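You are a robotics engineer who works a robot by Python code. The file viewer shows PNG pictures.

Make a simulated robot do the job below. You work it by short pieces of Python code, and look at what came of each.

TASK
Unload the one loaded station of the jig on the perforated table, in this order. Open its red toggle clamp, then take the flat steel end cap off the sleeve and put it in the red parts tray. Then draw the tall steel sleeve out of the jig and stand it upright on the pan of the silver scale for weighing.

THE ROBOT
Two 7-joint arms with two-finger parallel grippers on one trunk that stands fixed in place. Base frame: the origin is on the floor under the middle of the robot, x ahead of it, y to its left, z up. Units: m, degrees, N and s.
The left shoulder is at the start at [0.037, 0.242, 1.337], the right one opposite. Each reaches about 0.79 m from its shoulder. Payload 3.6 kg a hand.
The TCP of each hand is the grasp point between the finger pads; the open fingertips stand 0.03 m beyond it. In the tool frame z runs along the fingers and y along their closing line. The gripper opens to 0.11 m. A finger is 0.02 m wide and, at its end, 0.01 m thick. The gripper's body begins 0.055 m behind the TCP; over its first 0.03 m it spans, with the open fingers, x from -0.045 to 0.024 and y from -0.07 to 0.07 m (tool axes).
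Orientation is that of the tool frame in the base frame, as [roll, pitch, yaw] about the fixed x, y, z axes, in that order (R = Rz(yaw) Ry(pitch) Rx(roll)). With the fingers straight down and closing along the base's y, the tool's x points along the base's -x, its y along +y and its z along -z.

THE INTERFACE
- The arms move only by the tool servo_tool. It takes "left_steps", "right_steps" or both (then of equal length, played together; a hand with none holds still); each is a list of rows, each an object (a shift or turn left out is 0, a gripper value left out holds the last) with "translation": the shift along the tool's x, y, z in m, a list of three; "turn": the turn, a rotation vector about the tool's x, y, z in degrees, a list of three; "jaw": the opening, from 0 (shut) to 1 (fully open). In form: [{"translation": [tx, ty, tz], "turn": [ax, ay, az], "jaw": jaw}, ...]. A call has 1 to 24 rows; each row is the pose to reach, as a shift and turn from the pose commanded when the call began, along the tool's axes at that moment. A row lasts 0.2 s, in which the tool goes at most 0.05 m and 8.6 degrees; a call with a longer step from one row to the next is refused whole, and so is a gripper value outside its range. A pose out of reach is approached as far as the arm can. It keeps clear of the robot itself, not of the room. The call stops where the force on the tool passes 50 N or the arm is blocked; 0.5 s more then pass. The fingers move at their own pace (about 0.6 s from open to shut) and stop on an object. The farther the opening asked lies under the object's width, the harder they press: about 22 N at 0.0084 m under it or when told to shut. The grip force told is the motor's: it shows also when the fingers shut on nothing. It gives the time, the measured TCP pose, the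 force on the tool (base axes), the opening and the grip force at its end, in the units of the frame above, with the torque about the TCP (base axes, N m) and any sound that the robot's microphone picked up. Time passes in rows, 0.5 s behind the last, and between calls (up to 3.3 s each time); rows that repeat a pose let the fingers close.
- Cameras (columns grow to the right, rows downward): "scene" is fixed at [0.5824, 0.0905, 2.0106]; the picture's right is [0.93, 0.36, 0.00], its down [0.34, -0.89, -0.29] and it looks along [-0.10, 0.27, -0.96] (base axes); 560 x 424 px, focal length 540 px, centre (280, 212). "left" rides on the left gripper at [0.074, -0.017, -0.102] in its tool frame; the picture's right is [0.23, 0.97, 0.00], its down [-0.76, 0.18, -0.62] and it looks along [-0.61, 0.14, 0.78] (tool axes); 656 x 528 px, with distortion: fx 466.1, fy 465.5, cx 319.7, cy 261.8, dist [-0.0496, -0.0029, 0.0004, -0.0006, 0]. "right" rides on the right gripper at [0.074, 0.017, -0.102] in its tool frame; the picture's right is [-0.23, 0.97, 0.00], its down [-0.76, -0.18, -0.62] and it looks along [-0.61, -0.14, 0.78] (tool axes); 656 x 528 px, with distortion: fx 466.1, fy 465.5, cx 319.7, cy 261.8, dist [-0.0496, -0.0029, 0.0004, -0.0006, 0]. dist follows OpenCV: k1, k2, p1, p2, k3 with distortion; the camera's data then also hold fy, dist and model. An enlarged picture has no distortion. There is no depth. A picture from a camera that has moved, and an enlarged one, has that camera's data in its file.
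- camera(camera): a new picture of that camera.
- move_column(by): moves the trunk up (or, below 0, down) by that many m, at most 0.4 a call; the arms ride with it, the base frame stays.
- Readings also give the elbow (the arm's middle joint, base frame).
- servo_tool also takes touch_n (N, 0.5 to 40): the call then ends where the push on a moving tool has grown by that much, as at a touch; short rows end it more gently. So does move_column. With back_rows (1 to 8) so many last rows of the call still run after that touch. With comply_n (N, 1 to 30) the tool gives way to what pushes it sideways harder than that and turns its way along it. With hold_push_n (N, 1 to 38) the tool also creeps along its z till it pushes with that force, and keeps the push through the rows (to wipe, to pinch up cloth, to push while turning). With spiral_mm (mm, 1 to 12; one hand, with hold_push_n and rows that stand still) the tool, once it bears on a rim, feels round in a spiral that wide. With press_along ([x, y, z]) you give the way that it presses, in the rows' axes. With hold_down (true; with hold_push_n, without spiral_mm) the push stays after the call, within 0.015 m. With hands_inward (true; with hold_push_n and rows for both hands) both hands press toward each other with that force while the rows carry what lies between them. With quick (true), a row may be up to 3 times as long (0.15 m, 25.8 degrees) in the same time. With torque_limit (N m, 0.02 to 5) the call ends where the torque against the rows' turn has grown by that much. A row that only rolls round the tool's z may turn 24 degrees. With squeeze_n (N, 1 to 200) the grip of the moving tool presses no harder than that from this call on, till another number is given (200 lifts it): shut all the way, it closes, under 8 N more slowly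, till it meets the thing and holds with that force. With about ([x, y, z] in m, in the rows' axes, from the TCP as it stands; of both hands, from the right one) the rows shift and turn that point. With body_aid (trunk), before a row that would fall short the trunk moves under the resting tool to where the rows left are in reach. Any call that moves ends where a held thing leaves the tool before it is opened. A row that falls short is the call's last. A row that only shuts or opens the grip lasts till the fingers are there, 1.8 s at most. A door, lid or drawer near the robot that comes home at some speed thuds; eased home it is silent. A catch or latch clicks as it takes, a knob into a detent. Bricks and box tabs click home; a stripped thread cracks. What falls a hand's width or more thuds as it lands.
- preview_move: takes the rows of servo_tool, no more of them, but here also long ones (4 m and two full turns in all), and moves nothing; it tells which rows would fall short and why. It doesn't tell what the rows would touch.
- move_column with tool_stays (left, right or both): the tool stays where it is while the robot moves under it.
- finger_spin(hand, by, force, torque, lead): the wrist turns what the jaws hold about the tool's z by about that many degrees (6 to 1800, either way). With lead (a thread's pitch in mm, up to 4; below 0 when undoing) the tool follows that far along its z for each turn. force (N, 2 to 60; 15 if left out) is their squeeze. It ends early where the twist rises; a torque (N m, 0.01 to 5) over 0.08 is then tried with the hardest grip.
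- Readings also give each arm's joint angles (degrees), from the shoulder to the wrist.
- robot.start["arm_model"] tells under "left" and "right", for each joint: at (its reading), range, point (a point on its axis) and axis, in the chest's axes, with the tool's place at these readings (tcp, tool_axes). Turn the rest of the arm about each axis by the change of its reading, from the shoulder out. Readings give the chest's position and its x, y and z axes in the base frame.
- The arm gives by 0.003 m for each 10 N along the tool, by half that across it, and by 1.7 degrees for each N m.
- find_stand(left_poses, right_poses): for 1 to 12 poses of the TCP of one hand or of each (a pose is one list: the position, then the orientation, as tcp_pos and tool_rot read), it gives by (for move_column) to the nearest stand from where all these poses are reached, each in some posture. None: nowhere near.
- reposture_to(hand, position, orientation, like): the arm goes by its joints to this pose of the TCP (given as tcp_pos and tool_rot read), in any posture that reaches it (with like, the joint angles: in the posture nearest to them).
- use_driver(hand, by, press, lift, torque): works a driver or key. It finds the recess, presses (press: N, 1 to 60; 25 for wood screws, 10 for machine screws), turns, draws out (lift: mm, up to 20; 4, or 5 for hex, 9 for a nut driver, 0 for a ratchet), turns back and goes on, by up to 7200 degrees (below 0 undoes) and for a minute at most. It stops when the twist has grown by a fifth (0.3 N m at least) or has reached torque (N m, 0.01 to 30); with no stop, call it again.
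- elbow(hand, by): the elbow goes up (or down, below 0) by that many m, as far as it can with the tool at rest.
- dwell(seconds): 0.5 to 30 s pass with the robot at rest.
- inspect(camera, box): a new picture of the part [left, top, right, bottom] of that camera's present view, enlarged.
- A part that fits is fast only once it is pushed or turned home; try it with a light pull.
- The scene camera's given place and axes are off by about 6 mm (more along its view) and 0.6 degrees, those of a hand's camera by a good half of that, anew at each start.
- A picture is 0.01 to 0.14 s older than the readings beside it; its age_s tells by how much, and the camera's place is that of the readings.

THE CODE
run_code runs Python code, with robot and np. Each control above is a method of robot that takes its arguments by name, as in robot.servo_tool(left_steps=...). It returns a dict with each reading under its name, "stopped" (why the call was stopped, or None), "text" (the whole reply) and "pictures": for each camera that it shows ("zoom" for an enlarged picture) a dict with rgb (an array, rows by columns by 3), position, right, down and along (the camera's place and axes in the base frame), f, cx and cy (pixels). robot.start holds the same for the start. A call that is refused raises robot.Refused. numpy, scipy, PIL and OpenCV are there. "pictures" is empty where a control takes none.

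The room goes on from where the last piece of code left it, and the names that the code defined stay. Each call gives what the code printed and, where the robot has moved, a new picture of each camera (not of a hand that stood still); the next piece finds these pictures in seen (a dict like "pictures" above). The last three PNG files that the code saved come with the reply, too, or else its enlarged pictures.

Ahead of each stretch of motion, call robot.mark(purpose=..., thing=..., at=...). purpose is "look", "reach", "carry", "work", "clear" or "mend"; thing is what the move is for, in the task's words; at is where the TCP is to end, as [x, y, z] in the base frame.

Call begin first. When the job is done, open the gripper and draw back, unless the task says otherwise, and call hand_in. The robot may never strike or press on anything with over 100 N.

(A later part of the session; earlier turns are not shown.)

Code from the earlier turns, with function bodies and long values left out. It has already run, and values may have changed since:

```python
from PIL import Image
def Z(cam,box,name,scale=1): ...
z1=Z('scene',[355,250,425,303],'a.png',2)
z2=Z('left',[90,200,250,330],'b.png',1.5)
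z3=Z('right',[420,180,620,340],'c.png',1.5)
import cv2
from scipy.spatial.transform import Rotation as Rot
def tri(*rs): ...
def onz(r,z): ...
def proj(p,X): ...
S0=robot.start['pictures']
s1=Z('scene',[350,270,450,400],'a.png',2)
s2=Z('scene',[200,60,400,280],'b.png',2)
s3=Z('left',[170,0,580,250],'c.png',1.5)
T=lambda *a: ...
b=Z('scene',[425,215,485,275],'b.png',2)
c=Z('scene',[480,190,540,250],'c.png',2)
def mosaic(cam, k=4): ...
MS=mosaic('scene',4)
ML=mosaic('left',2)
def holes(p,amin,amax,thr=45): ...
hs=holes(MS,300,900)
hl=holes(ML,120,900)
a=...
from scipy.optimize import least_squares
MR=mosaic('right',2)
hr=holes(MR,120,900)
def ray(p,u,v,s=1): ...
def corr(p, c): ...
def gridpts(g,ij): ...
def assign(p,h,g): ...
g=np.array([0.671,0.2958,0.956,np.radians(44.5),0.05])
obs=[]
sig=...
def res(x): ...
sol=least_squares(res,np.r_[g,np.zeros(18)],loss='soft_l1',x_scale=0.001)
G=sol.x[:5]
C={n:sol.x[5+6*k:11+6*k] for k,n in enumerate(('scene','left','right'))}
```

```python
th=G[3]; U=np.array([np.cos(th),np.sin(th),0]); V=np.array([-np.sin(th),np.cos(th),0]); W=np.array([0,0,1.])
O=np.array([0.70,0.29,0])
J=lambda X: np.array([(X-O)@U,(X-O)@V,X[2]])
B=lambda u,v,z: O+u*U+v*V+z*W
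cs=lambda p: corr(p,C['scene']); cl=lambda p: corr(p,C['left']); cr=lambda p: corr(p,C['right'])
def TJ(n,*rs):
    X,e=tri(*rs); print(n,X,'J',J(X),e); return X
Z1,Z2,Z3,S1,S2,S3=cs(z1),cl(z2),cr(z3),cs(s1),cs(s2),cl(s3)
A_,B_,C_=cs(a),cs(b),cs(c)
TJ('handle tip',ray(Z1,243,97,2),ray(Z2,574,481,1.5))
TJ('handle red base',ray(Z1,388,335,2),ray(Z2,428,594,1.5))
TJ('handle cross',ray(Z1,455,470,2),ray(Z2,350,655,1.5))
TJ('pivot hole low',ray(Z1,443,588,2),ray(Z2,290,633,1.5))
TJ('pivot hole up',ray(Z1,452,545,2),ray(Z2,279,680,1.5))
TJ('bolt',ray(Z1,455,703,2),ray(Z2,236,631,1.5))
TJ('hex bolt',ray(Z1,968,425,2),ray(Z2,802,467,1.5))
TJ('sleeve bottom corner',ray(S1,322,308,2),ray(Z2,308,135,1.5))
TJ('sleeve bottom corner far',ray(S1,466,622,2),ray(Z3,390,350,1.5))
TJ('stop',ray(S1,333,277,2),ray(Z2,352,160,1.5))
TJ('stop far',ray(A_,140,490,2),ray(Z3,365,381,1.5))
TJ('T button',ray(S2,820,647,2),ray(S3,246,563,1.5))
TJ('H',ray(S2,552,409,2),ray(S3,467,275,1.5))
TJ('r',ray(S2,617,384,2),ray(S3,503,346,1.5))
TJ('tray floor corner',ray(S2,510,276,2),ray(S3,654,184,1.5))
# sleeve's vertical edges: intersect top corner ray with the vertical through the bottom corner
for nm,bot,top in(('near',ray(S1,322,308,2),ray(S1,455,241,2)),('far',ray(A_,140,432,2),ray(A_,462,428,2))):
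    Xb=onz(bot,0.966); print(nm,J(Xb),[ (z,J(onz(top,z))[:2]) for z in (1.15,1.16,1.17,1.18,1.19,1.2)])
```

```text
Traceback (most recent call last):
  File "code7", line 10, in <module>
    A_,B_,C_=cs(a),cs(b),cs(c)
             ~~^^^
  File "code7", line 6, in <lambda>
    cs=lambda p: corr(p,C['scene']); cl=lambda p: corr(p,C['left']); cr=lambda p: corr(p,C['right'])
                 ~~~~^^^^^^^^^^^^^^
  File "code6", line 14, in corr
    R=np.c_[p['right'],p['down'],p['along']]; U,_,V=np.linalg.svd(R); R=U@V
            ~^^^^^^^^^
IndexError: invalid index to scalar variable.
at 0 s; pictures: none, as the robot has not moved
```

```python
pa=Z('scene',[385,330,455,400],'a.png',2)
pb=Z('scene',[425,215,485,275],'a.png',2)
pc=Z('scene',[480,190,540,250],'a.png',2)
A_,B_,C_=cs(pa),cs(pb),cs(pc)
TJ('handle tip',ray(Z1,243,97,2),ray(Z2,574,481,1.5))
TJ('handle red base',ray(Z1,388,335,2),ray(Z2,428,594,1.5))
TJ('handle cross',ray(Z1,455,470,2),ray(Z2,350,655,1.5))
TJ('pivot hole low',ray(Z1,443,588,2),ray(Z2,290,633,1.5))
TJ('pivot hole up',ray(Z1,452,545,2),ray(Z2,279,680,1.5))
TJ('bolt',ray(Z1,455,703,2),ray(Z2,236,631,1.5))
TJ('hex bolt',ray(Z1,968,425,2),ray(Z2,802,467,1.5))
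TJ('sleeve bottom corner',ray(S1,322,308,2),ray(Z2,308,135,1.5))
TJ('sleeve bottom corner far',ray(S1,466,622,2),ray(Z3,390,350,1.5))
TJ('stop',ray(S1,333,277,2),ray(Z2,352,160,1.5))
TJ('stop far',ray(A_,140,490,2),ray(Z3,365,381,1.5))
TJ('T button',ray(S2,820,647,2),ray(S3,246,563,1.5))
TJ('H',ray(S2,552,409,2),ray(S3,467,275,1.5))
TJ('r',ray(S2,617,384,2),ray(S3,503,346,1.5))
TJ('tray floor corner',ray(S2,510,276,2),ray(S3,654,184,1.5))
for nm,bot,top in(('near',ray(S1,322,308,2),ray(S1,455,241,2)),('far',ray(A_,140,432,2),ray(A_,462,428,2))):
    Xb=onz(bot,0.966); print(nm,J(Xb),[ (z,J(onz(top,z))[:2]) for z in (1.15,1.16,1.17,1.18,1.19,1.2)])
```

```text
handle tip [0.6638 0.3236 1.1003] J [-0.0023  0.0493  1.1003] [0.0002, 0.0002]
handle red base [0.6852 0.3019 1.1116] J [-0.0022  0.0189  1.1116] [0.0002, 0.0002]
handle cross [0.6957 0.2899 1.1183] J [-0.0031  0.0029  1.1183] [0.0004, 0.0004]
pivot hole low [0.6989 0.2784 1.1127] J [-0.0089 -0.0075  1.1127] [0.0, 0.0]
pivot hole up [0.6967 0.2804 1.1258] J [-0.009  -0.0045  1.1258] [0.0001, 0.0001]
bolt [0.7042 0.268  1.1092] J [-0.0124 -0.0187  1.1092] [0.0001, 0.0001]
hex bolt [0.7718 0.3501 0.9686] J [ 0.0934 -0.0075  0.9686] [0.0001, 0.0001]
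sleeve bottom corner [0.7018 0.2388 0.9668] J [-0.0346 -0.0378  0.9668] [0.0004, 0.0004]
sleeve bottom corner far [0.7681 0.173  0.965 ] J [-0.0334 -0.1312  0.965 ] [0.0035, 0.0035]
stop [0.7019 0.2486 0.9717] J [-0.0276 -0.0309  0.9717] [0.0006, 0.0006]
stop far [0.7686 0.1632 0.9758] J [-0.04   -0.1385  0.9758] [0.0032, 0.0032]
T button [0.6524 0.407  0.9764] J [0.048  0.1168 0.9764] [0.0001, 0.0001]
H [0.4772 0.4801 0.9762] J [-0.0257  0.2917  0.9762] [0.0, 0.0]
r [0.5048 0.5054 0.978 ] J [0.0118 0.2904 0.978 ] [0.0001, 0.0001]
tray floor corner [0.4263 0.5525 0.9579] J [-0.0112  0.3791  0.9579] [0.0004, 0.0004]
near [-0.0341 -0.0377  0.966 ] [(1.15, array([-0.0303, -0.0392])), (1.16, array([-0.0325, -0.0394])), (1.17, array([-0.0348, -0.0396])), (1.18, array([-0.037 , -0.0398])), (1.19, array([-0.0392, -0.04  ])), (1.2, array([-0.0414, -0.0402]))]
far [-0.0357 -0.1345  0.966 ] [(1.15, array([-0.0306, -0.1367])), (1.16, array([-0.0328, -0.1357])), (1.17, array([-0.035 , -0.1348])), (1.18, array([-0.0372, -0.1339])), (1.19, array([-0.0395, -0.1329])), (1.2, array([-0.0417, -0.132 ]))]
at 0 s; pictures: a.png
```

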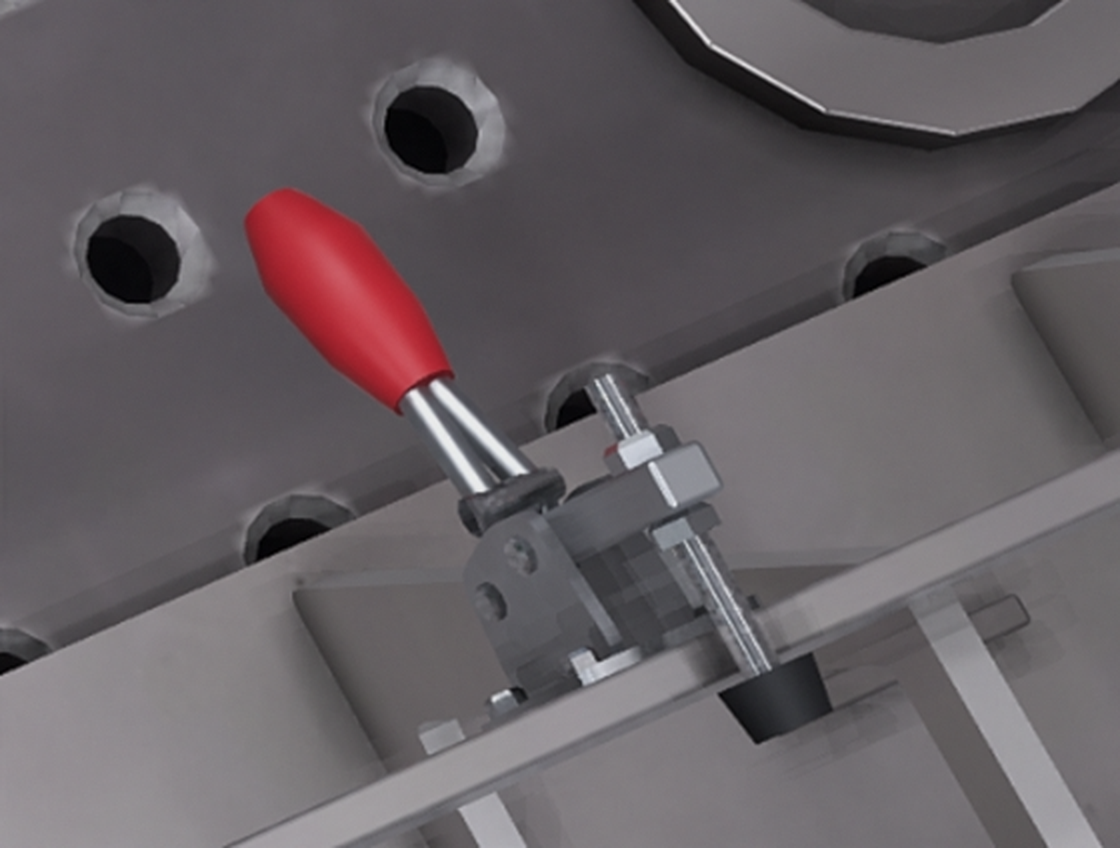

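```python
def rect(p,z,ur,vr,name,ppm=4000,grid=0.01):
    us=np.arange(ur[0],ur[1],1/ppm); vs=np.arange(vr[1],vr[0],-1/ppm)
    uu,vv=np.meshgrid(us,vs); X=O+uu.reshape(-1,1)*U+vv.reshape(-1,1)*V+z*W
    px=(proj(p,X)-0.5).astype(np.float32).reshape(len(vs),len(us),2)
    im=cv2.remap(p['rgb'],px[...,0],px[...,1],cv2.INTER_CUBIC)
    ov=im.copy()
    for u in np.arange(np.ceil(ur[0]/grid)*grid,ur[1],grid):
        x=int(round((u-ur[0])*ppm)); cv2.line(ov,(x,0),(x,len(vs)),(0,255,255),1); cv2.putText(im,'%d'%round(u*1000),(x+2,12),0,0.4,(255,255,0),1)
    for v in np.arange(np.ceil(vr[0]/grid)*grid,vr[1],grid):
        y=int(round((vr[1]-v)*ppm)); cv2.line(ov,(0,y),(len(us),y),(0,255,255),1); cv2.putText(im,'%d'%round(v*1000),(2,y-2),0,0.4,(255,255,0),1)
    Image.fromarray(cv2.addWeighted(im,0.8,ov,0.2,0)).save(name)
rect(cs(MS),1.171,(-0.08,0.10),(-0.2,0.07),'a.png',4000)
rect(cs(MS),0.977,(-0.13,0.13),(0.06,0.53),'b.png',2200,0.02)
# clamp copies: fit spacing along U from the handle tip
Xt=B(-0.0023,0.0493,1.1003)
for p,uv in((B_,(216,212)),(C_,(270,205))):
    print(J(onz(ray(p,*uv,2),1.1003)))
def tri_copy(n,p1,p2,p3,d=(0.1115,0.223)):
    rs=[]
    for p,uv,dd in((Z1,p1,0),(B_,p2,d[0]),(C_,p3,d[1])):
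        if uv is None: continue
        o,r=ray(p,*uv,2); rs.append((o-dd*U,r))
    TJ(n,*rs)
def onu(r,u):
    o,d=r; return J(o+d*(u-(o-O)@U)/(d@U))
for n,uv in {'spindle end':(505,362),'arm top centre':(578,482),'spindle at cap':(632,626)}.items(): print(n,onu(ray(Z1,*uv,2),-0.0025))
```

```text
[0.116  0.0489 1.1003]
[0.2342 0.0488 1.1003]
spindle end [-0.0025  0.0083  1.1531]
arm top centre [-0.0025 -0.0058  1.1581]
spindle at cap [-0.0025 -0.0206  1.1521]
at 0 s; pictures: a.png, b.png
```

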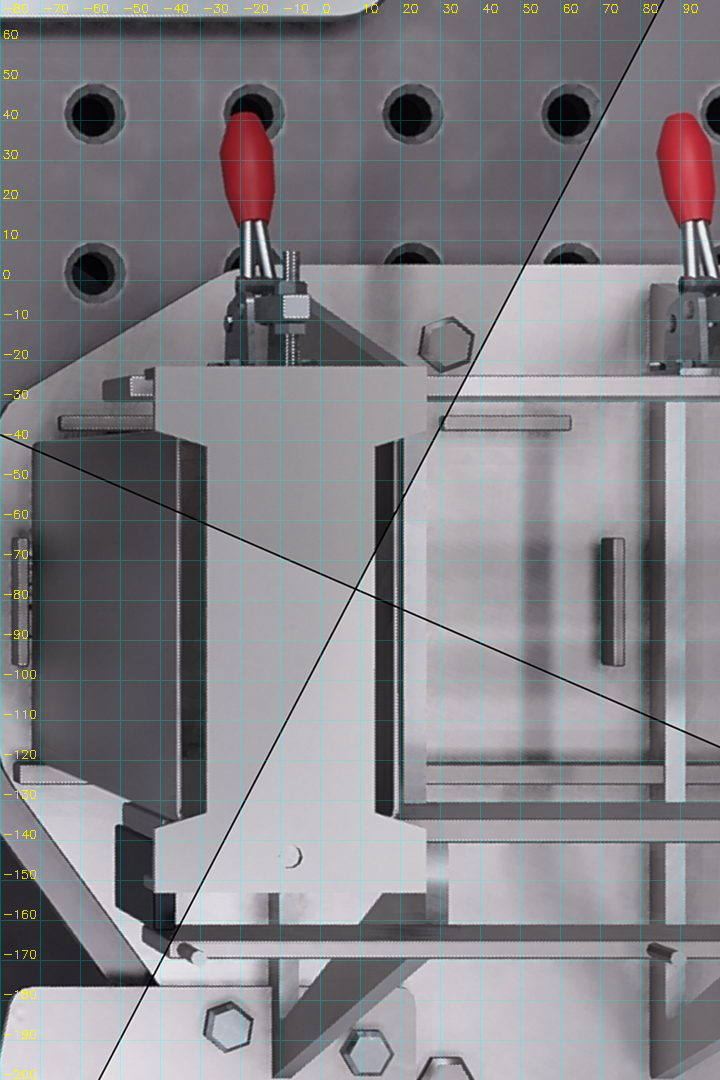

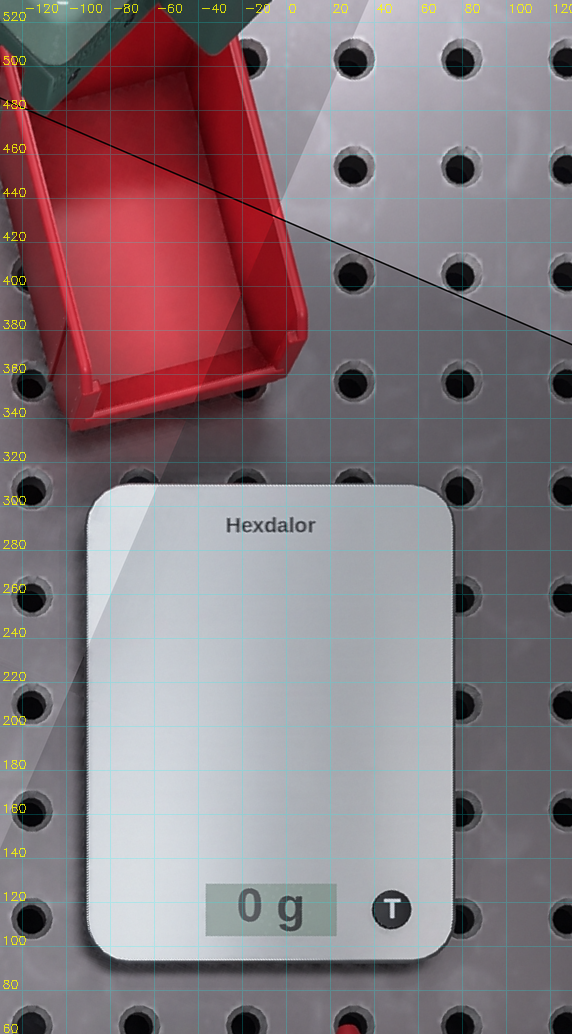

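```python
R0=np.c_[V,U,-W]   # tool x=V, y=U, z down
def Rt(phi,base=None,ax=None):  # lean: hand body towards +V by phi
    return Rot.from_rotvec(-U*np.radians(phi)).as_matrix()@(R0 if base is None else base)
eul=lambda R: Rot.from_matrix(R).as_euler('xyz',degrees=True)
pose=lambda p,R: [float(x) for x in np.r_[p,eul(R)]]
print(np.linalg.det(R0),eul(R0),Rt(30)[:,2])
P={'clamp0':pose(B(-0.0025,0.035,1.115),Rt(0)),'clamp20':pose(B(-0.0025,0.04,1.115),Rt(20)),'clamp70':pose(B(-0.0025,0.02,1.08),Rt(70)),
'cap':pose(B(-0.0075,-0.087,1.2),R0),'cap up':pose(B(-0.0075,-0.087,1.25),R0),'sleeve up':pose(B(-0.0075,-0.087,1.38),R0),
'tray':pose(B(-0.06,0.43,0.99),R0),'scale':pose(B(-0.007,0.21,1.18),R0)}
for k,v in P.items():
    r=robot.find_stand(left_poses=[v]); print(k,np.round(v,3),r['text'])
print(robot.find_stand(left_poses=list(P.values())))
```

```text
1.0 [180.       0.     134.4999] [ 0.3505 -0.3566 -0.866 ]
clamp0 [  0.674   0.313   1.115 180.      0.    134.5  ] by: None
clamp20 [  0.67    0.317   1.115 180.     20.    134.5  ] by: -0.2
clamp70 [  0.684   0.303   1.08  180.     70.    134.5  ] by: -0.3
cap [  0.756   0.223   1.2   180.      0.    134.5  ] by: None
cap up [  0.756   0.223   1.25  180.      0.    134.5  ] by: None
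sleeve up [  0.756   0.223   1.38  180.      0.    134.5  ] by: None
tray [  0.356   0.555   0.99  180.      0.    134.5  ] by: 0.0
scale [  0.548   0.435   1.18  180.      0.    134.5  ] by: 0.0
{'stopped': None, 'text': 'by: None', 'by': None, 'pictures': {}}
at 0 s; pictures: scene
```

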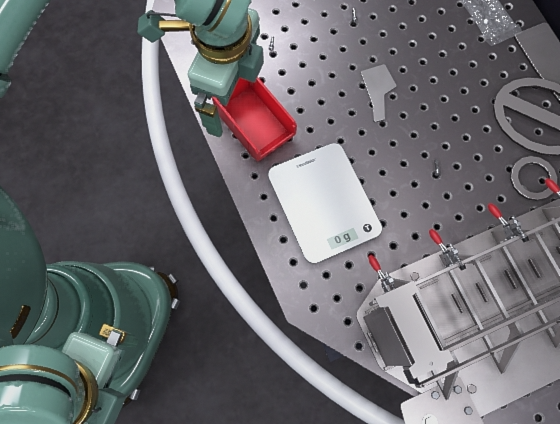

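```python
def fs(*ps): return robot.find_stand(left_poses=list(ps))['by']
R0b=np.c_[-V,-U,-W]
for nm,base in(('camV',R0),('cam-V',R0b)):
  for phi in (20,30,35,40,45,50,55,60,70,80,90):
    R=Rt(phi,base); out=[]
    for tip in ((-0.0075,-0.087,1.172),(-0.0075,-0.087,1.22),(-0.0075,-0.087,1.36),(-0.0075,-0.035,1.172)):
        out.append(fs(pose(B(*tip)-0.028*R[:,2],R)))
    out.append(fs(pose(B(-0.007,0.21,1.165)-0.028*R[:,2],R)))
    out.append(fs(pose(B(-0.06,0.43,0.965)-0.028*R[:,2],R)))
    print(nm,phi,out)
```

```text
camV 20 [None, None, None, None, 0.0, 0.0]
camV 30 [None, None, None, None, 0.0, -0.1]
camV 35 [None, None, None, None, -0.1, -0.1]
camV 40 [None, None, None, None, -0.1, -0.1]
camV 45 [None, None, None, -0.2, -0.1, -0.1]
camV 50 [None, None, None, -0.2, -0.1, -0.1]
camV 55 [None, None, None, -0.2, -0.1, -0.2]
camV 60 [-0.2, None, None, -0.2, -0.1, -0.2]
camV 70 [-0.3, -0.2, None, -0.2, -0.1, -0.2]
camV 80 [-0.3, -0.2, None, -0.3, -0.1, -0.3]
code11:8: UserWarning: Gimbal lock detected. Setting third angle to zero since it is not possible to uniquely determine all angles.
  out.append(fs(pose(B(*tip)-0.028*R[:,2],R)))
code11:9: UserWarning: Gimbal lock detected. Setting third angle to zero since it is not possible to uniquely determine all angles.
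  out.append(fs(pose(B(-0.007,0.21,1.165)-0.028*R[:,2],R)))
code11:10: UserWarning: Gimbal lock detected. Setting third angle to zero since it is not possible to uniquely determine all angles.
  out.append(fs(pose(B(-0.06,0.43,0.965)-0.028*R[:,2],R)))
camV 90 [-0.3, -0.3, None, -0.3, -0.2, -0.3]
cam-V 20 [None, None, None, None, 0.0, 0.0]
cam-V 30 [None, None, None, None, 0.0, -0.1]
cam-V 35 [None, None, None, None, -0.1, -0.1]
cam-V 40 [None, None, None, None, -0.1, -0.1]
cam-V 45 [None, None, None, -0.2, -0.1, -0.1]
cam-V 50 [None, None, None, -0.2, -0.1, -0.1]
cam-V 55 [None, None, None, -0.2, -0.1, -0.2]
cam-V 60 [-0.2, None, None, -0.2, -0.1, -0.2]
cam-V 70 [-0.3, -0.2, None, -0.2, -0.1, -0.2]
cam-V 80 [-0.3, -0.2, None, -0.3, -0.1, -0.3]
cam-V 90 [-0.3, -0.3, None, -0.3, -0.2, -0.3]
at 0 s; pictures: scene
```

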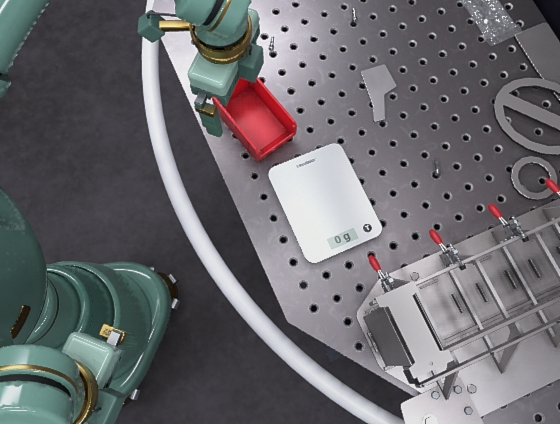

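```python
import warnings; warnings.filterwarnings('ignore')
AM=robot.start['arm_model']['left']
aP=np.array(AM['point']); aA=np.array(AM['axis']); aA/=np.linalg.norm(aA,axis=1)[:,None]; aq=np.array(AM['at']); aR=np.array(AM['range'])
def fk(q,ch=None):
    R=np.eye(3); t=np.zeros(3); pts=[]
    for i in range(7):
        pts.append(R@aP[i]+t)
        Ri=Rot.from_rotvec(aA[i]*np.radians(q[i]-aq[i])).as_matrix()
        t=R@(aP[i]-Ri@aP[i])+t; R=R@Ri
    p=R@np.array(AM['tcp'])+t; Rr=R@np.array(AM['tool_axes']).T; pts=np.array(pts)
    if ch is not None:
        cp,cR=ch; return cp+cR@p,cR@Rr,cp+pts@cR.T
    return p,Rr,pts
chest=lambda r:(np.array(r['chest position']),np.array(r['chest axes']).T)
print(fk(aq,chest(robot.start)))
tipPose=lambda tip,R,d=0.028: pose(B(*tip)-d*R[:,2],R)
L={'c20':tipPose((-0.0025,0.035,1.106),Rt(20),0.018),'c35':tipPose((-0.0025,0.035,1.106),Rt(35),0.018),'c65':tipPose((-0.0025,0.0,1.07),Rt(65),0.018),'c80':tipPose((-0.0025,0.0,1.07),Rt(80),0.018),
'cap':tipPose((-0.0075,-0.087,1.176),Rt(60)),'cap65':tipPose((-0.0075,-0.087,1.176),Rt(65)),'capup':tipPose((-0.0075,-0.075,1.2),Rt(60)),'sl':tipPose((-0.0075,-0.092,1.155),Rt(60)),
'tray':tipPose((-0.06,0.43,0.99),Rt(30)),'scale':tipPose((-0.007,0.21,1.165),Rt(60))}
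for k in L: print(k,fs(L[k]))
print(fs(*L.values()), fs(L['c35'],L['c65'],L['cap'],L['capup'],L['tray'],L['scale']))
# white rail: intersect scene rays along the rail with the right camera's view of it
Sc=cs(S0['scene']); Rc=cr(S0['right'])
for uv in ((215,262),(250,312),(290,352),(330,383)):
    print([ (z,np.round(proj(Rc,onz(ray(Sc,*uv),z))[0])) for z in (0.8,0.9,0.95,1.0)], onz(ray(Sc,*uv),0.9))
h1=Z('scene',[120,0,290,145],'a.png',2); h2=Z('scene',[0,310,150,424],'b.png',2)
```

```text
(array([0.394 , 0.4118, 1.3623]), array([[-1.    , -0.0015,  0.0007],
       [-0.0015,  1.    ,  0.    ],
       [-0.0007, -0.    , -1.    ]]), array([[0.0368, 0.1737, 1.3383],
       [0.0367, 0.2418, 1.3382],
       [0.0593, 0.3258, 1.3728],
       [0.1374, 0.5113, 1.4623],
       [0.2257, 0.4966, 1.499 ],
       [0.3939, 0.4117, 1.5523],
       [0.3939, 0.4117, 1.4973]]))
c20 None
c35 -0.2
c65 -0.3
c80 -0.3
cap -0.2
cap65 -0.2
capup -0.2
sl -0.2
tray 0.0
scale -0.1
None -0.2
[(0.8, array([ 530., -121.])), (0.9, array([ 553., -101.])), (0.95, array([567., -88.])), (1.0, array([584., -73.]))] [0.3835 0.2442 0.9   ]
[(0.8, array([468.,   1.])), (0.9, array([485.,  25.])), (0.95, array([496.,  40.])), (1.0, array([508.,  58.]))] [0.4906 0.1745 0.9   ]
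[(0.8, array([437.,  94.])), (0.9, array([450., 120.])), (0.95, array([459., 136.])), (1.0, array([468., 154.]))] [0.595  0.1297 0.9   ]
[(0.8, array([422., 162.])), (0.9, array([434., 188.])), (0.95, array([441., 204.])), (1.0, array([449., 223.]))] [0.6897 0.1026 0.9   ]
at 0 s; pictures: scene, a.png, b.png
```

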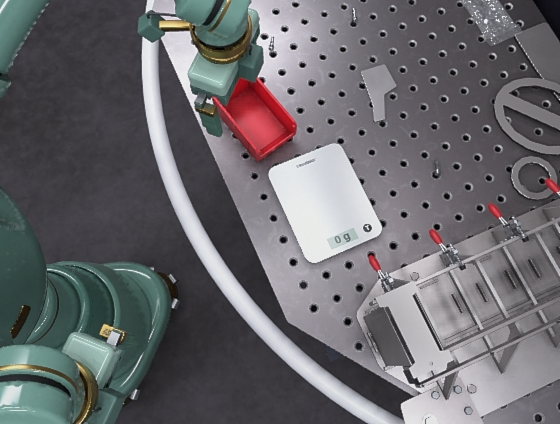

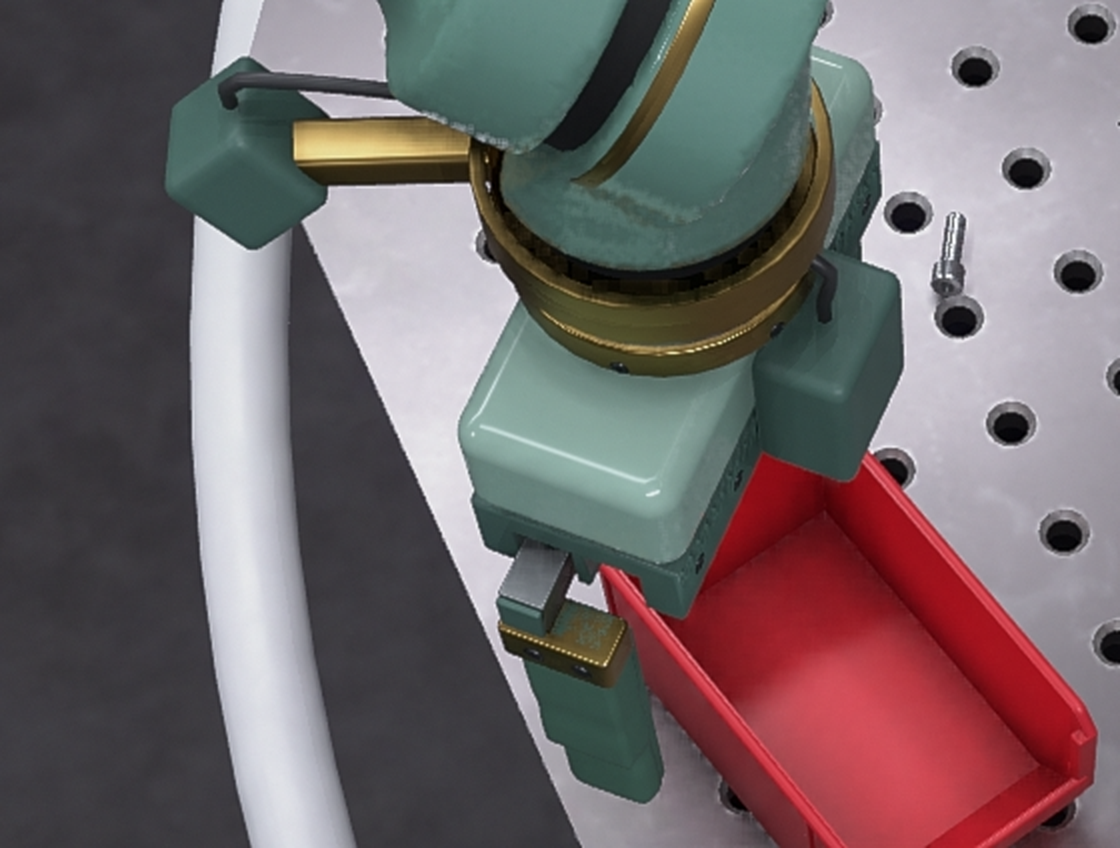

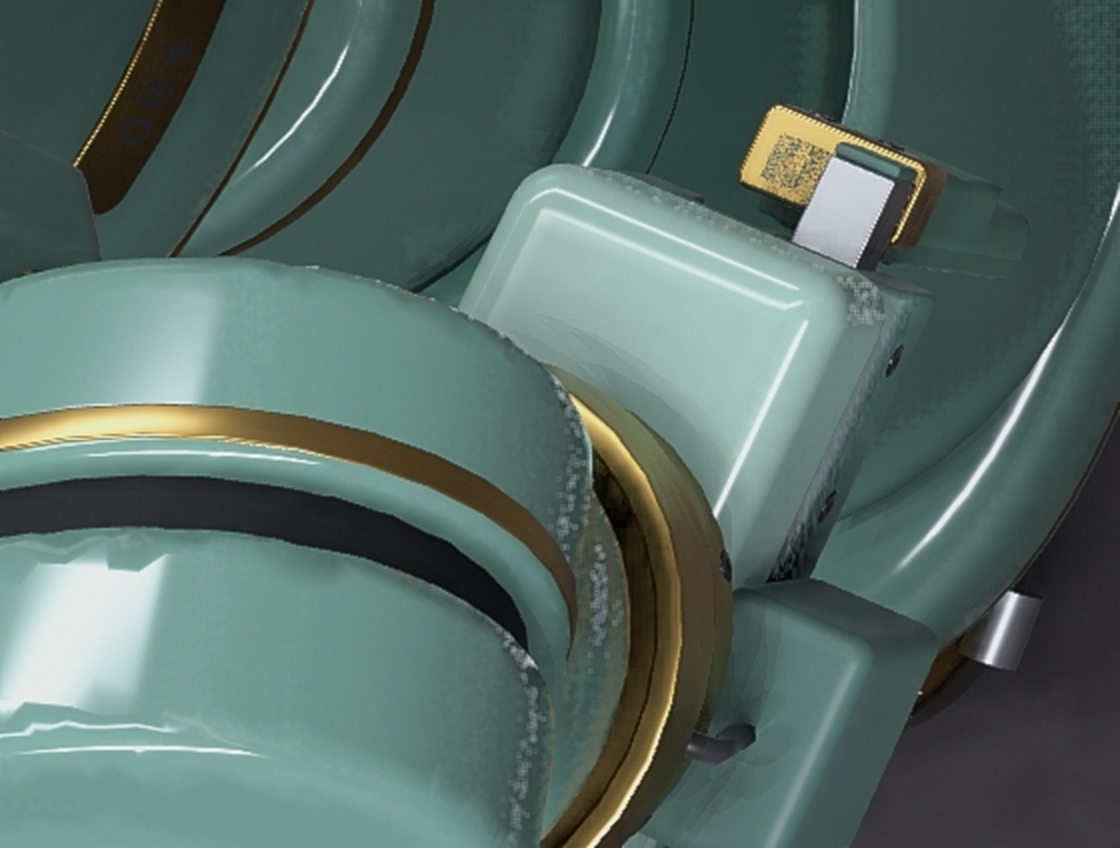

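```python
robot.mark(purpose='reach',thing='red toggle clamp',at=[0.395,0.4125,1.14])
r=robot.move_column(by=-0.22); print(r['text']); last=r
```

```text
clock: 3.3
left_tcp_pos: [0.4309, 0.4119, 1.1049]
left_tool_rot: [180.0, -5.7, -179.9]
left_wrist_force: [-0.2, -0.2, 0.1]
left_wrist_torque: [0.03, -0.02, 0.01]
left_grip_width: 0.1102
left_grasp_force: 0.0
left_joint angles: [169.4, 62.4, -143.4, 100.1, 163.4, -125.4, 69.9]
left_elbow: [0.1787, 0.5123, 1.2558]
right_tcp_pos: [0.4111, -0.0041, 1.1555]
right_tool_rot: [179.9, 0.2, -180.0]
right_wrist_force: [0.6, 0.1, 1.1]
right_wrist_torque: [0.01, 0.0, 0.01]
right_grip_width: 0.1097
right_grasp_force: 0.1
right_joint angles: [140.5, 12.7, -92.3, 92.7, -91.1, 115.7, -137.8]
right_elbow: [0.3442, -0.2813, 1.3079]
trunk travel left (down, up): [-0.231, 0.532]
chest position: [0.0772, 0.0001, 1.1195]
chest axes: [[0.9767, 0.0, -0.2144], [0.0, 1.0, -0.0002], [0.2144, 0.0002, 0.9767]]
the left hand was carried 0.037 m aside
at 3 s; pictures: scene, right, left
```

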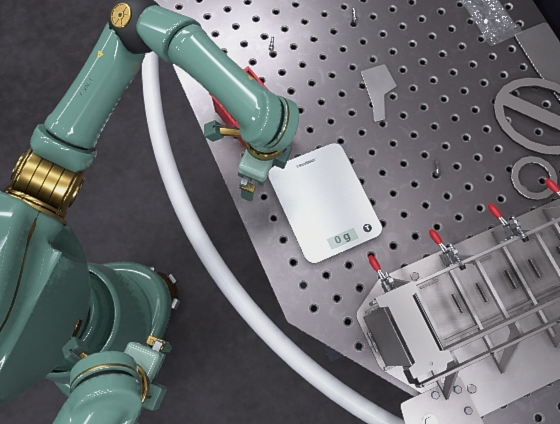

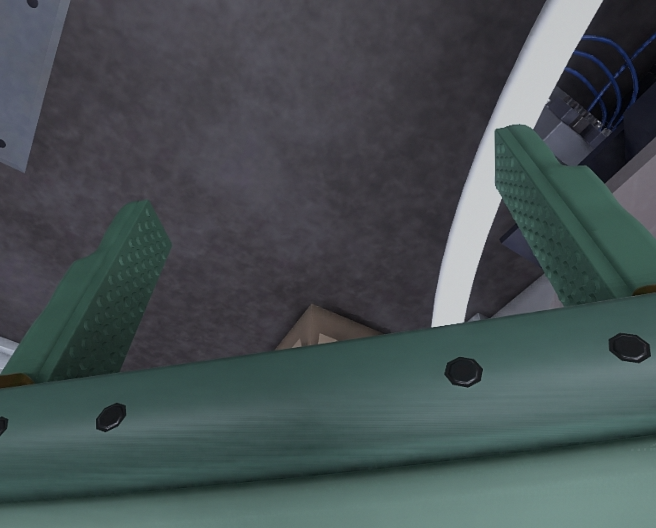

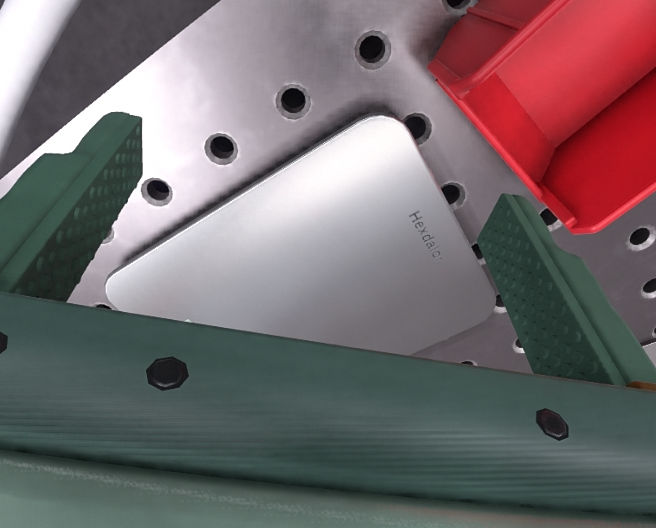

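```python
S1pics=seen
ML2=mosaic('left',2); hl2=holes(ML2,500,4000)
ij,e=assign(cl(ML2),hl2,G); print(np.c_[ij,e])
ch=chest(last)
print(fk(last['left_joint angles'],ch)[0],last['left_tcp_pos'])
def ik(p,R,q0,ch,w=0.0):
    def f(q):
        pp,RR,_=fk(q,ch); return np.r_[(pp-p)*1000,np.degrees(Rot.from_matrix(RR@R.T).as_rotvec())*3,(q-q0)*0.01]
    s=least_squares(f,np.clip(q0,aR[:,0]+1.01,aR[:,1]-1.01),bounds=(aR[:,0]+1,aR[:,1]-1),max_nfev=60)
    return s.x,np.linalg.norm(s.fun[:6])
def unp(ps): return np.array(ps[:3]),Rot.from_euler('xyz',ps[3:],degrees=True).as_matrix()
q=np.array(last['left_joint angles'])
for k in ('c35','c65','cap','capup','tray','sl','scale'):
    p,R=unp(L[k]); q,e=ik(p,R,q,ch); print(k,np.round(q),round(e,1),fk(q,ch)[2][3])
Image.fromarray(ML2['rgb']).save('a.png')
```

```text
[[ 2.      8.     -0.0175 -0.035 ]
 [-2.      4.      0.016  -0.0018]
 [-2.      5.      0.0238 -0.0113]
 [-2.      6.      0.0098 -0.0195]]
[0.4305 0.4112 1.1054] [0.4309, 0.4119, 1.1049]
c35 [ 133.   45. -114.   63.  151.  -81.  -10.] 0.0 [0.3085 0.4436 1.2265]
c65 [ 115.   58. -101.   77.  150.  -42.  -38.] 0.0 [0.2845 0.4896 1.1504]
cap [ 126.   36. -103.   52.  154.  -60.  -23.] 0.0 [0.3457 0.4023 1.216 ]
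capup [ 128.   36. -103.   51.  156.  -64.  -21.] 0.0 [0.34   0.4042 1.2264]
tray [ 116.  111.  -87.   99.  148. -109.  -19.] 0.0 [0.0159 0.5439 1.0976]
sl [115.  37. -82.  53. 137. -65. -16.] 0.0 [0.356  0.406  1.1758]
scale [119.  83. -78.  84. 153. -85. -16.] 0.0 [0.1597 0.5475 1.1401]
at 3 s; pictures: a.png
```

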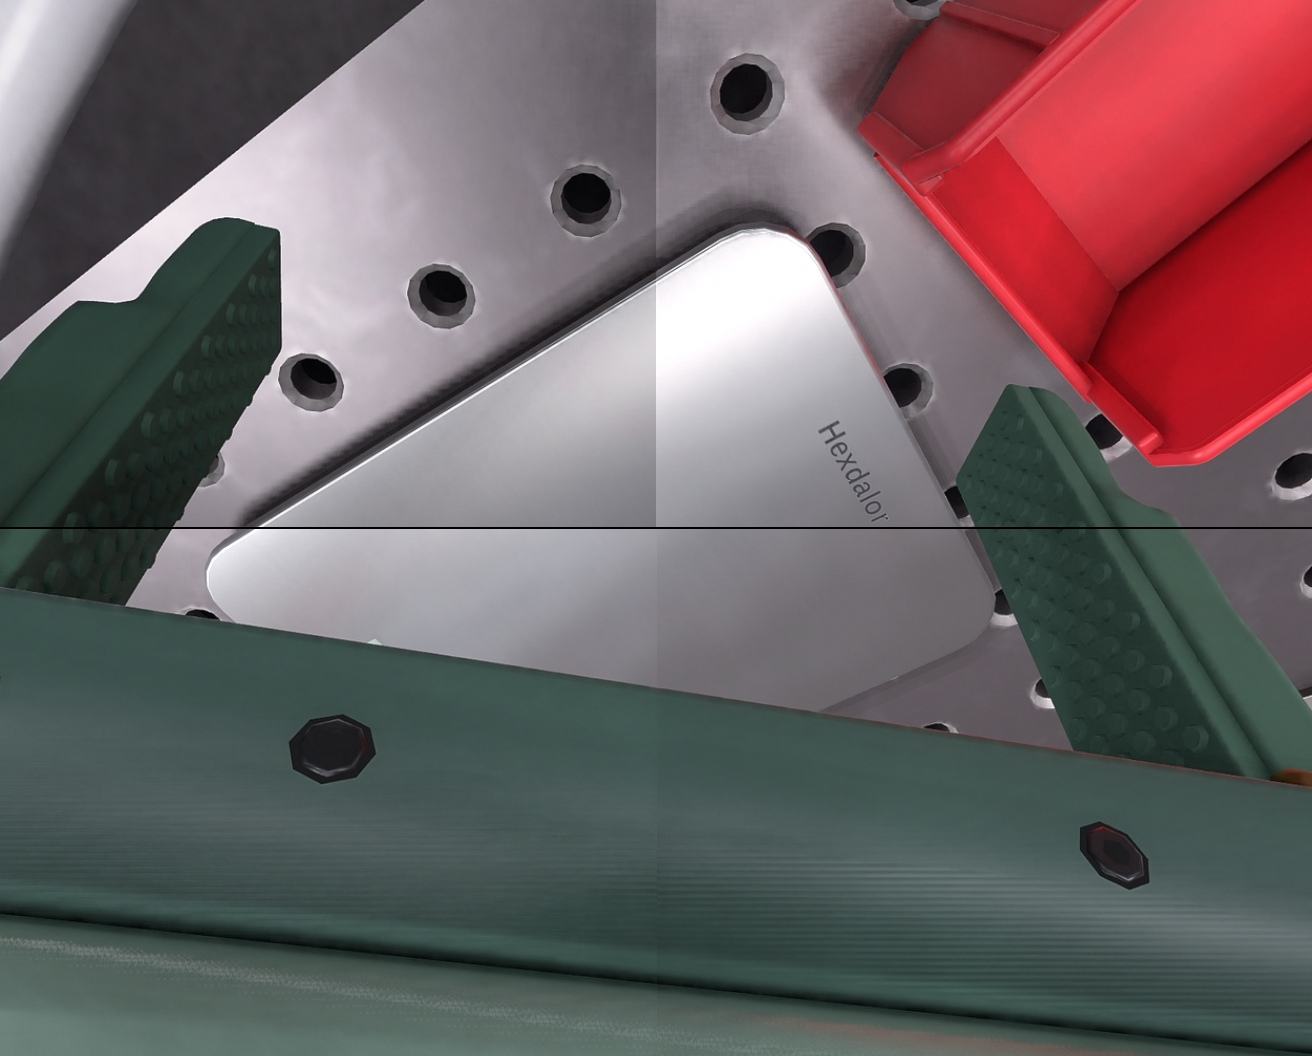

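```python
for q4 in (2,15,25,30,40,50,60):
    qq=aq.copy(); qq[3]=q4; pts=fk(qq)[2]; print(q4,round(np.linalg.norm(pts[5]-pts[1]),4),end='; ')
print()
q0=np.array([126,36,-103,52,154,-60,-23.])
for phi in (30,35,40,45,50,55,60):
    p,R=unp(tipPose((-0.0075,-0.087,1.176),Rt(phi))); q,e=ik(p,R,q0,ch); print(phi,np.round(q),round(e,1))
for phi in (10,20,30):
    p,R=unp(tipPose((-0.0025,0.035,1.106),Rt(phi),0.018)); q,e=ik(p,R,q0,ch); print('clamp',phi,np.round(q),round(e,1))
M2=cl(ML2); H1=cs(h1)
TJ('floor front R',ray(H1,1037,766,2),ray(M2,1118,292),ray(S3,654,184,1.5))
TJ('rim front R',ray(S2,546,250,2),ray(M2,1205,462))
TJ('lip R',ray(S2,543,285,2),ray(M2,1088,398))
TJ('lip L',ray(S2,402,388,2),ray(M2,874,154))
TJ('rim front L top',ray(S2,402,352,2),ray(M2,922,193))
for n,uv in {'floor back R':(826,512),'floor front R':(1037,766)}.items(): print(n,J(onz(ray(H1,*uv,2),0.958)))
for z in (1.01,1.02,1.03):
    print(z,[J(onz(ray(H1,*uv,2),z)) for uv in ((868,455),(1092,725),(604,570))])
rect(cs(MS),0.958,(-0.17,0.04),(0.3,0.58),'a.png',3500,0.02)
```

```text
2 0.6009; 15 0.6025; 25 0.5984; 30 0.5947; 40 0.5838; 50 0.5685; 60 0.5489; 
30 [ 125.   11.  -85.   11.  138. -104.   -8.] 22.7
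35 [ 125.   12.  -89.   11.  144. -101.  -11.] 14.0
40 [125.  13. -95.  11. 153. -98. -14.] 5.4
45 [ 127.   20. -104.   25.  160.  -88.  -15.] 0.0
50 [ 127.   27. -105.   38.  157.  -76.  -17.] 0.0
55 [ 127.   32. -104.   46.  156.  -68.  -20.] 0.0
60 [ 126.   36. -103.   52.  154.  -60.  -23.] 0.0
clamp 10 [ 129.   23. -119.   31.  163. -116.   -1.] 0.0
clamp 20 [ 133.   33. -120.   48.  158.  -99.   -5.] 0.0
clamp 30 [ 134.   41. -117.   58.  154.  -86.   -9.] 0.0
floor front R [0.4257 0.5508 0.9635] J [-0.0128  0.3783  0.9635] [0.0002, 0.0007, 0.0006]
rim front R [0.4461 0.546  1.0285] J [-0.0017  0.3606  1.0285] [0.0043, 0.0043]
lip R [0.449  0.5402 0.99  ] J [-0.0037  0.3544  0.99  ] [0.0005, 0.0005]
lip L [0.4011 0.4589 0.9927] J [-0.0948  0.3299  0.9927] [0.0023, 0.0023]
rim front L top [0.4005 0.461  1.0316] J [-0.0938  0.3319  1.0316] [0.0, 0.0]
floor back R [-0.0429  0.5066  0.958 ]
floor front R [-0.0119  0.3807  0.958 ]
1.01 [array([-0.0292,  0.494 ,  1.01  ]), array([0.0015, 0.3659, 1.01  ]), array([-0.1326,  0.489 ,  1.01  ])]
1.02 [array([-0.0312,  0.4886,  1.02  ]), array([-0.0007,  0.3617,  1.02  ]), array([-0.1335,  0.4836,  1.02  ])]
1.03 [array([-0.0331,  0.4831,  1.03  ]), array([-0.0029,  0.3576,  1.03  ]), array([-0.1344,  0.4782,  1.03  ])]
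at 3 s; pictures: a.png
```

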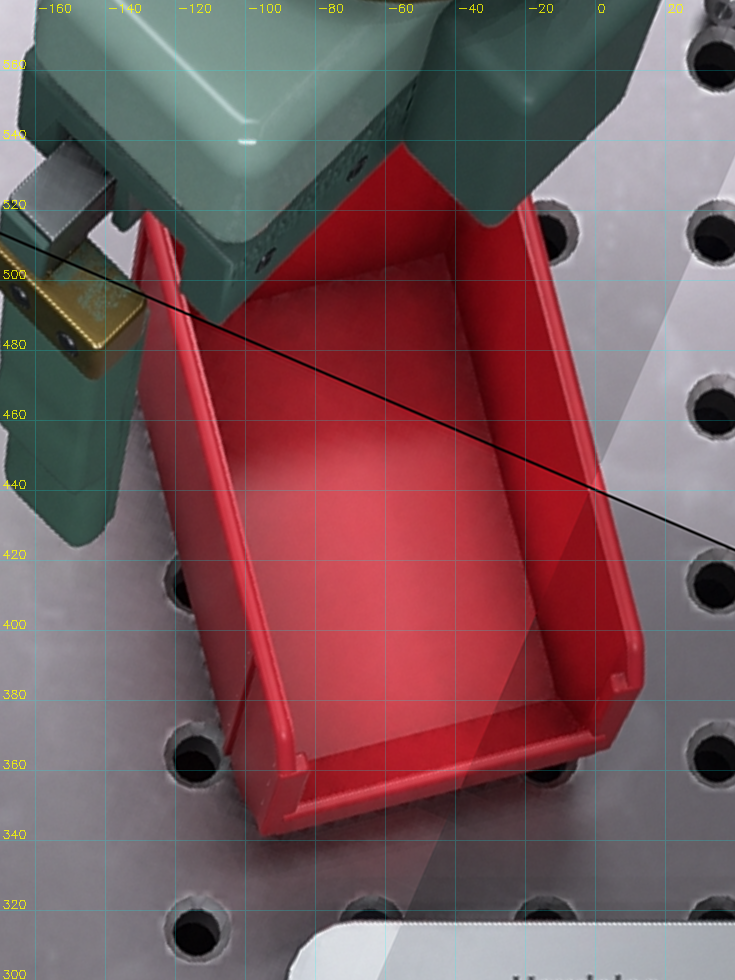

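```python
from scipy.spatial.transform import Slerp
from scipy.interpolate import CubicSpline, PchipInterpolator
def cur(r=None):
    r=r or last
    return np.array(r['left_tcp_pos']),Rot.from_euler('xyz',r['left_tool_rot'],degrees=True).as_matrix()
def torows(poses,p0,R0_,jaws=None):
    rows=[]
    for i,(p,R) in enumerate(poses):
        d={'translation':[float(x) for x in R0_.T@(p-p0)],'turn':[float(x) for x in Rot.from_matrix(R0_.T@R).as_rotvec(degrees=True)]}
        if jaws is not None and jaws[i] is not None: d['jaw']=float(jaws[i])
        rows.append(d)
    return rows
def path(wps,start=None,vmax=0.04,wmax=7.0,n=None,ease=True):
    # smooth path through waypoints [(p,R),...], eased at both ends
    p0,Rs=start or cur(); P=np.array([p0]+[w[0] for w in wps]); Rr=[Rs]+[w[1] for w in wps]
    rv=np.array([Rot.from_matrix(Rs.T@R).as_rotvec(degrees=True) for R in Rr])
    seg=np.maximum(np.linalg.norm(np.diff(P,axis=0),axis=1)/vmax,np.linalg.norm(np.diff(rv,axis=0),axis=1)/wmax)+1e-6
    s=np.r_[0,np.cumsum(seg)]; f=PchipInterpolator(s,np.c_[P,rv])
    N=n or int(np.ceil(s[-1]*(1.25 if ease else 1)))
    while True:
        t=np.arange(1,N+1)/N
        if ease:
            a_=0.2; t=np.where(t<a_,t*t/(2*a_),np.where(t>1-a_,1-a_-(1-t)**2/(2*a_),t-a_/2))/(1-a_)
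        Y=f(t*s[-1]); out=[(y[:3],Rs@Rot.from_rotvec(y[3:],degrees=True).as_matrix()) for y in Y]
        al=[(p0,Rs)]+out
        if all(np.linalg.norm(al[i+1][0]-al[i][0])<0.049 and np.degrees(Rot.from_matrix(al[i][1].T@al[i+1][1]).magnitude())<8.4 for i in range(N)): return out
        N+=1
def show(r):
    p,R=cur(r); print('stopped',r['stopped'],'| J',J(p),'rot',r['left_tool_rot'],'| F(u,v,z)',np.round([np.array(r['left_wrist_force'])@a for a in (U,V,W)],1),'T',np.round([np.array(r['left_wrist_torque'])@a for a in (U,V,W)],2),'| w',r['left_grip_width'],'gf',r['left_grasp_force'],'| q',r['left_joint angles'],'chest',r['chest position'])
    ex=[l for l in r['text'].split('\n') if not l.startswith(('left_','right_','clock','chest','trunk'))]
    if ex: print(ex)
def go(poses,jaws=None,start=None,**kw):
    global last
    p0,Rs=start or cur(); r=robot.servo_tool(left_steps=torows(poses,p0,Rs,jaws),**kw); last=r; show(r); return r
def prev(poses):
    p0,Rs=cur(); print(len(poses),robot.preview_move(left_steps=torows(poses,p0,Rs))['text'])
Rc0=Rt(35); hp=B(-0.0025,0.036,1.105)
pre=hp-0.078*Rc0[:,2]
ps=path([(pre,Rc0)]); prev(ps)
robot.mark(purpose='reach',thing='red toggle clamp',at=[float(x) for x in pre])
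go(ps,jaws=list(np.linspace(1,0.45,len(ps)+1)[1:]));
```

```text
11 every row is in reach
stopped None | J [-0.0003  0.08    1.1698] rot [-179.6, 34.7, 134.8] | F(u,v,z) [-0.6  0.1  0.2] T [0.03 0.   0.  ] | w 0.0493 gf 0.1 | q [126.0, 48.8, -89.5, 61.2, 144.0, -100.5, 2.0] chest [0.0784, 0.0007, 1.1207]
["left joints allow a turn about the tool's z of: [210.0, -180.0]"]
at 7 s; pictures: scene, left
```

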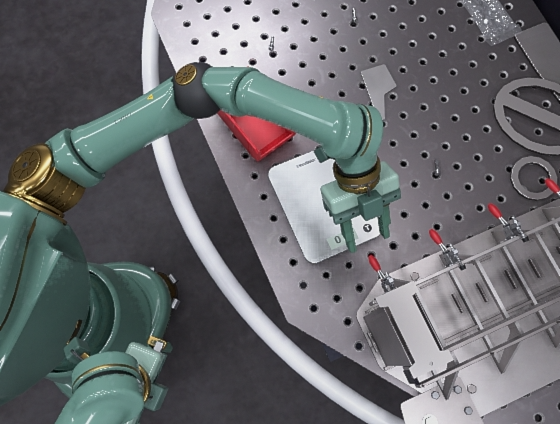

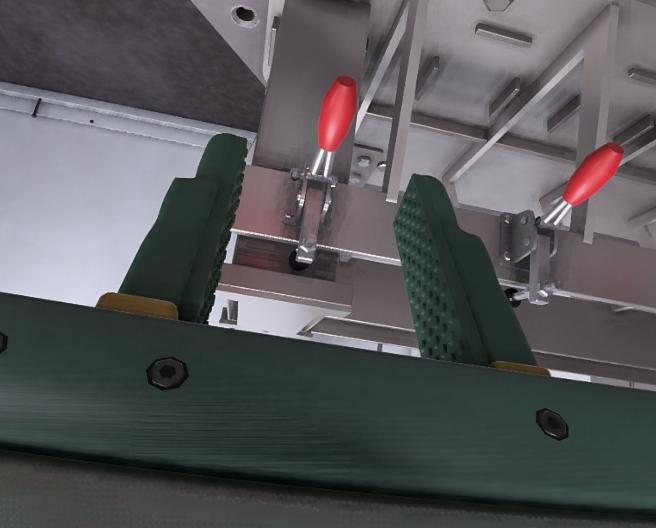

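```python
def level(p,name,target,fov,size=(1100,850)):
    # re-render a picture upright, centred on a base-frame target; returns a pinhole camera
    a=target-p['position']; a/=np.linalg.norm(a); r_=np.cross(a,W); r_/=np.linalg.norm(r_); d=np.cross(a,r_)
    f=size[0]/2/np.tan(np.radians(fov/2)); q=dict(position=p['position'],right=r_,down=d,along=a,f=f,cx=size[0]/2,cy=size[1]/2)
    xs,ys=np.meshgrid((np.arange(size[0])+.5-q['cx'])/f,(np.arange(size[1])+.5-q['cy'])/f)
    X=p['position']+xs.reshape(-1,1)*r_+ys.reshape(-1,1)*d+a
    px=(proj(p,X)-.5).astype(np.float32).reshape(size[1],size[0],2)
    q['rgb']=cv2.remap(p['rgb'],px[...,0],px[...,1],cv2.INTER_CUBIC); Image.fromarray(q['rgb']).save(name); return q
def look(cam,target,fov,name,size=(1100,850)):
    p=robot.camera(camera=cam)['pictures'][cam]; c=proj(corr(p,C[cam]),target)[0]; h=p['f']*np.tan(np.radians(fov/2))*1.15
    H_,W_=p['rgb'].shape[:2]
    box=[max(0,c[0]-h),max(0,c[1]-h*.85),min(W_,c[0]+h),min(H_,c[1]+h*.85)]
    z=robot.inspect(camera=cam,box=[float(x) for x in box])['pictures']['zoom']
    return level(corr(z,C[cam]),name,target,fov,size)
La=look('left',B(-0.003,0.0,1.135),32,'a.png')
Lb=look('left',B(0.116,0.005,1.125),19,'b.png')
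Lc=look('left',B(-0.005,-0.04,1.165),20,'c.png')
print(J(La['position']))
```

```text
[-0.0188  0.1999  1.2129]
at 7 s; pictures: a.png, b.png, c.png
```

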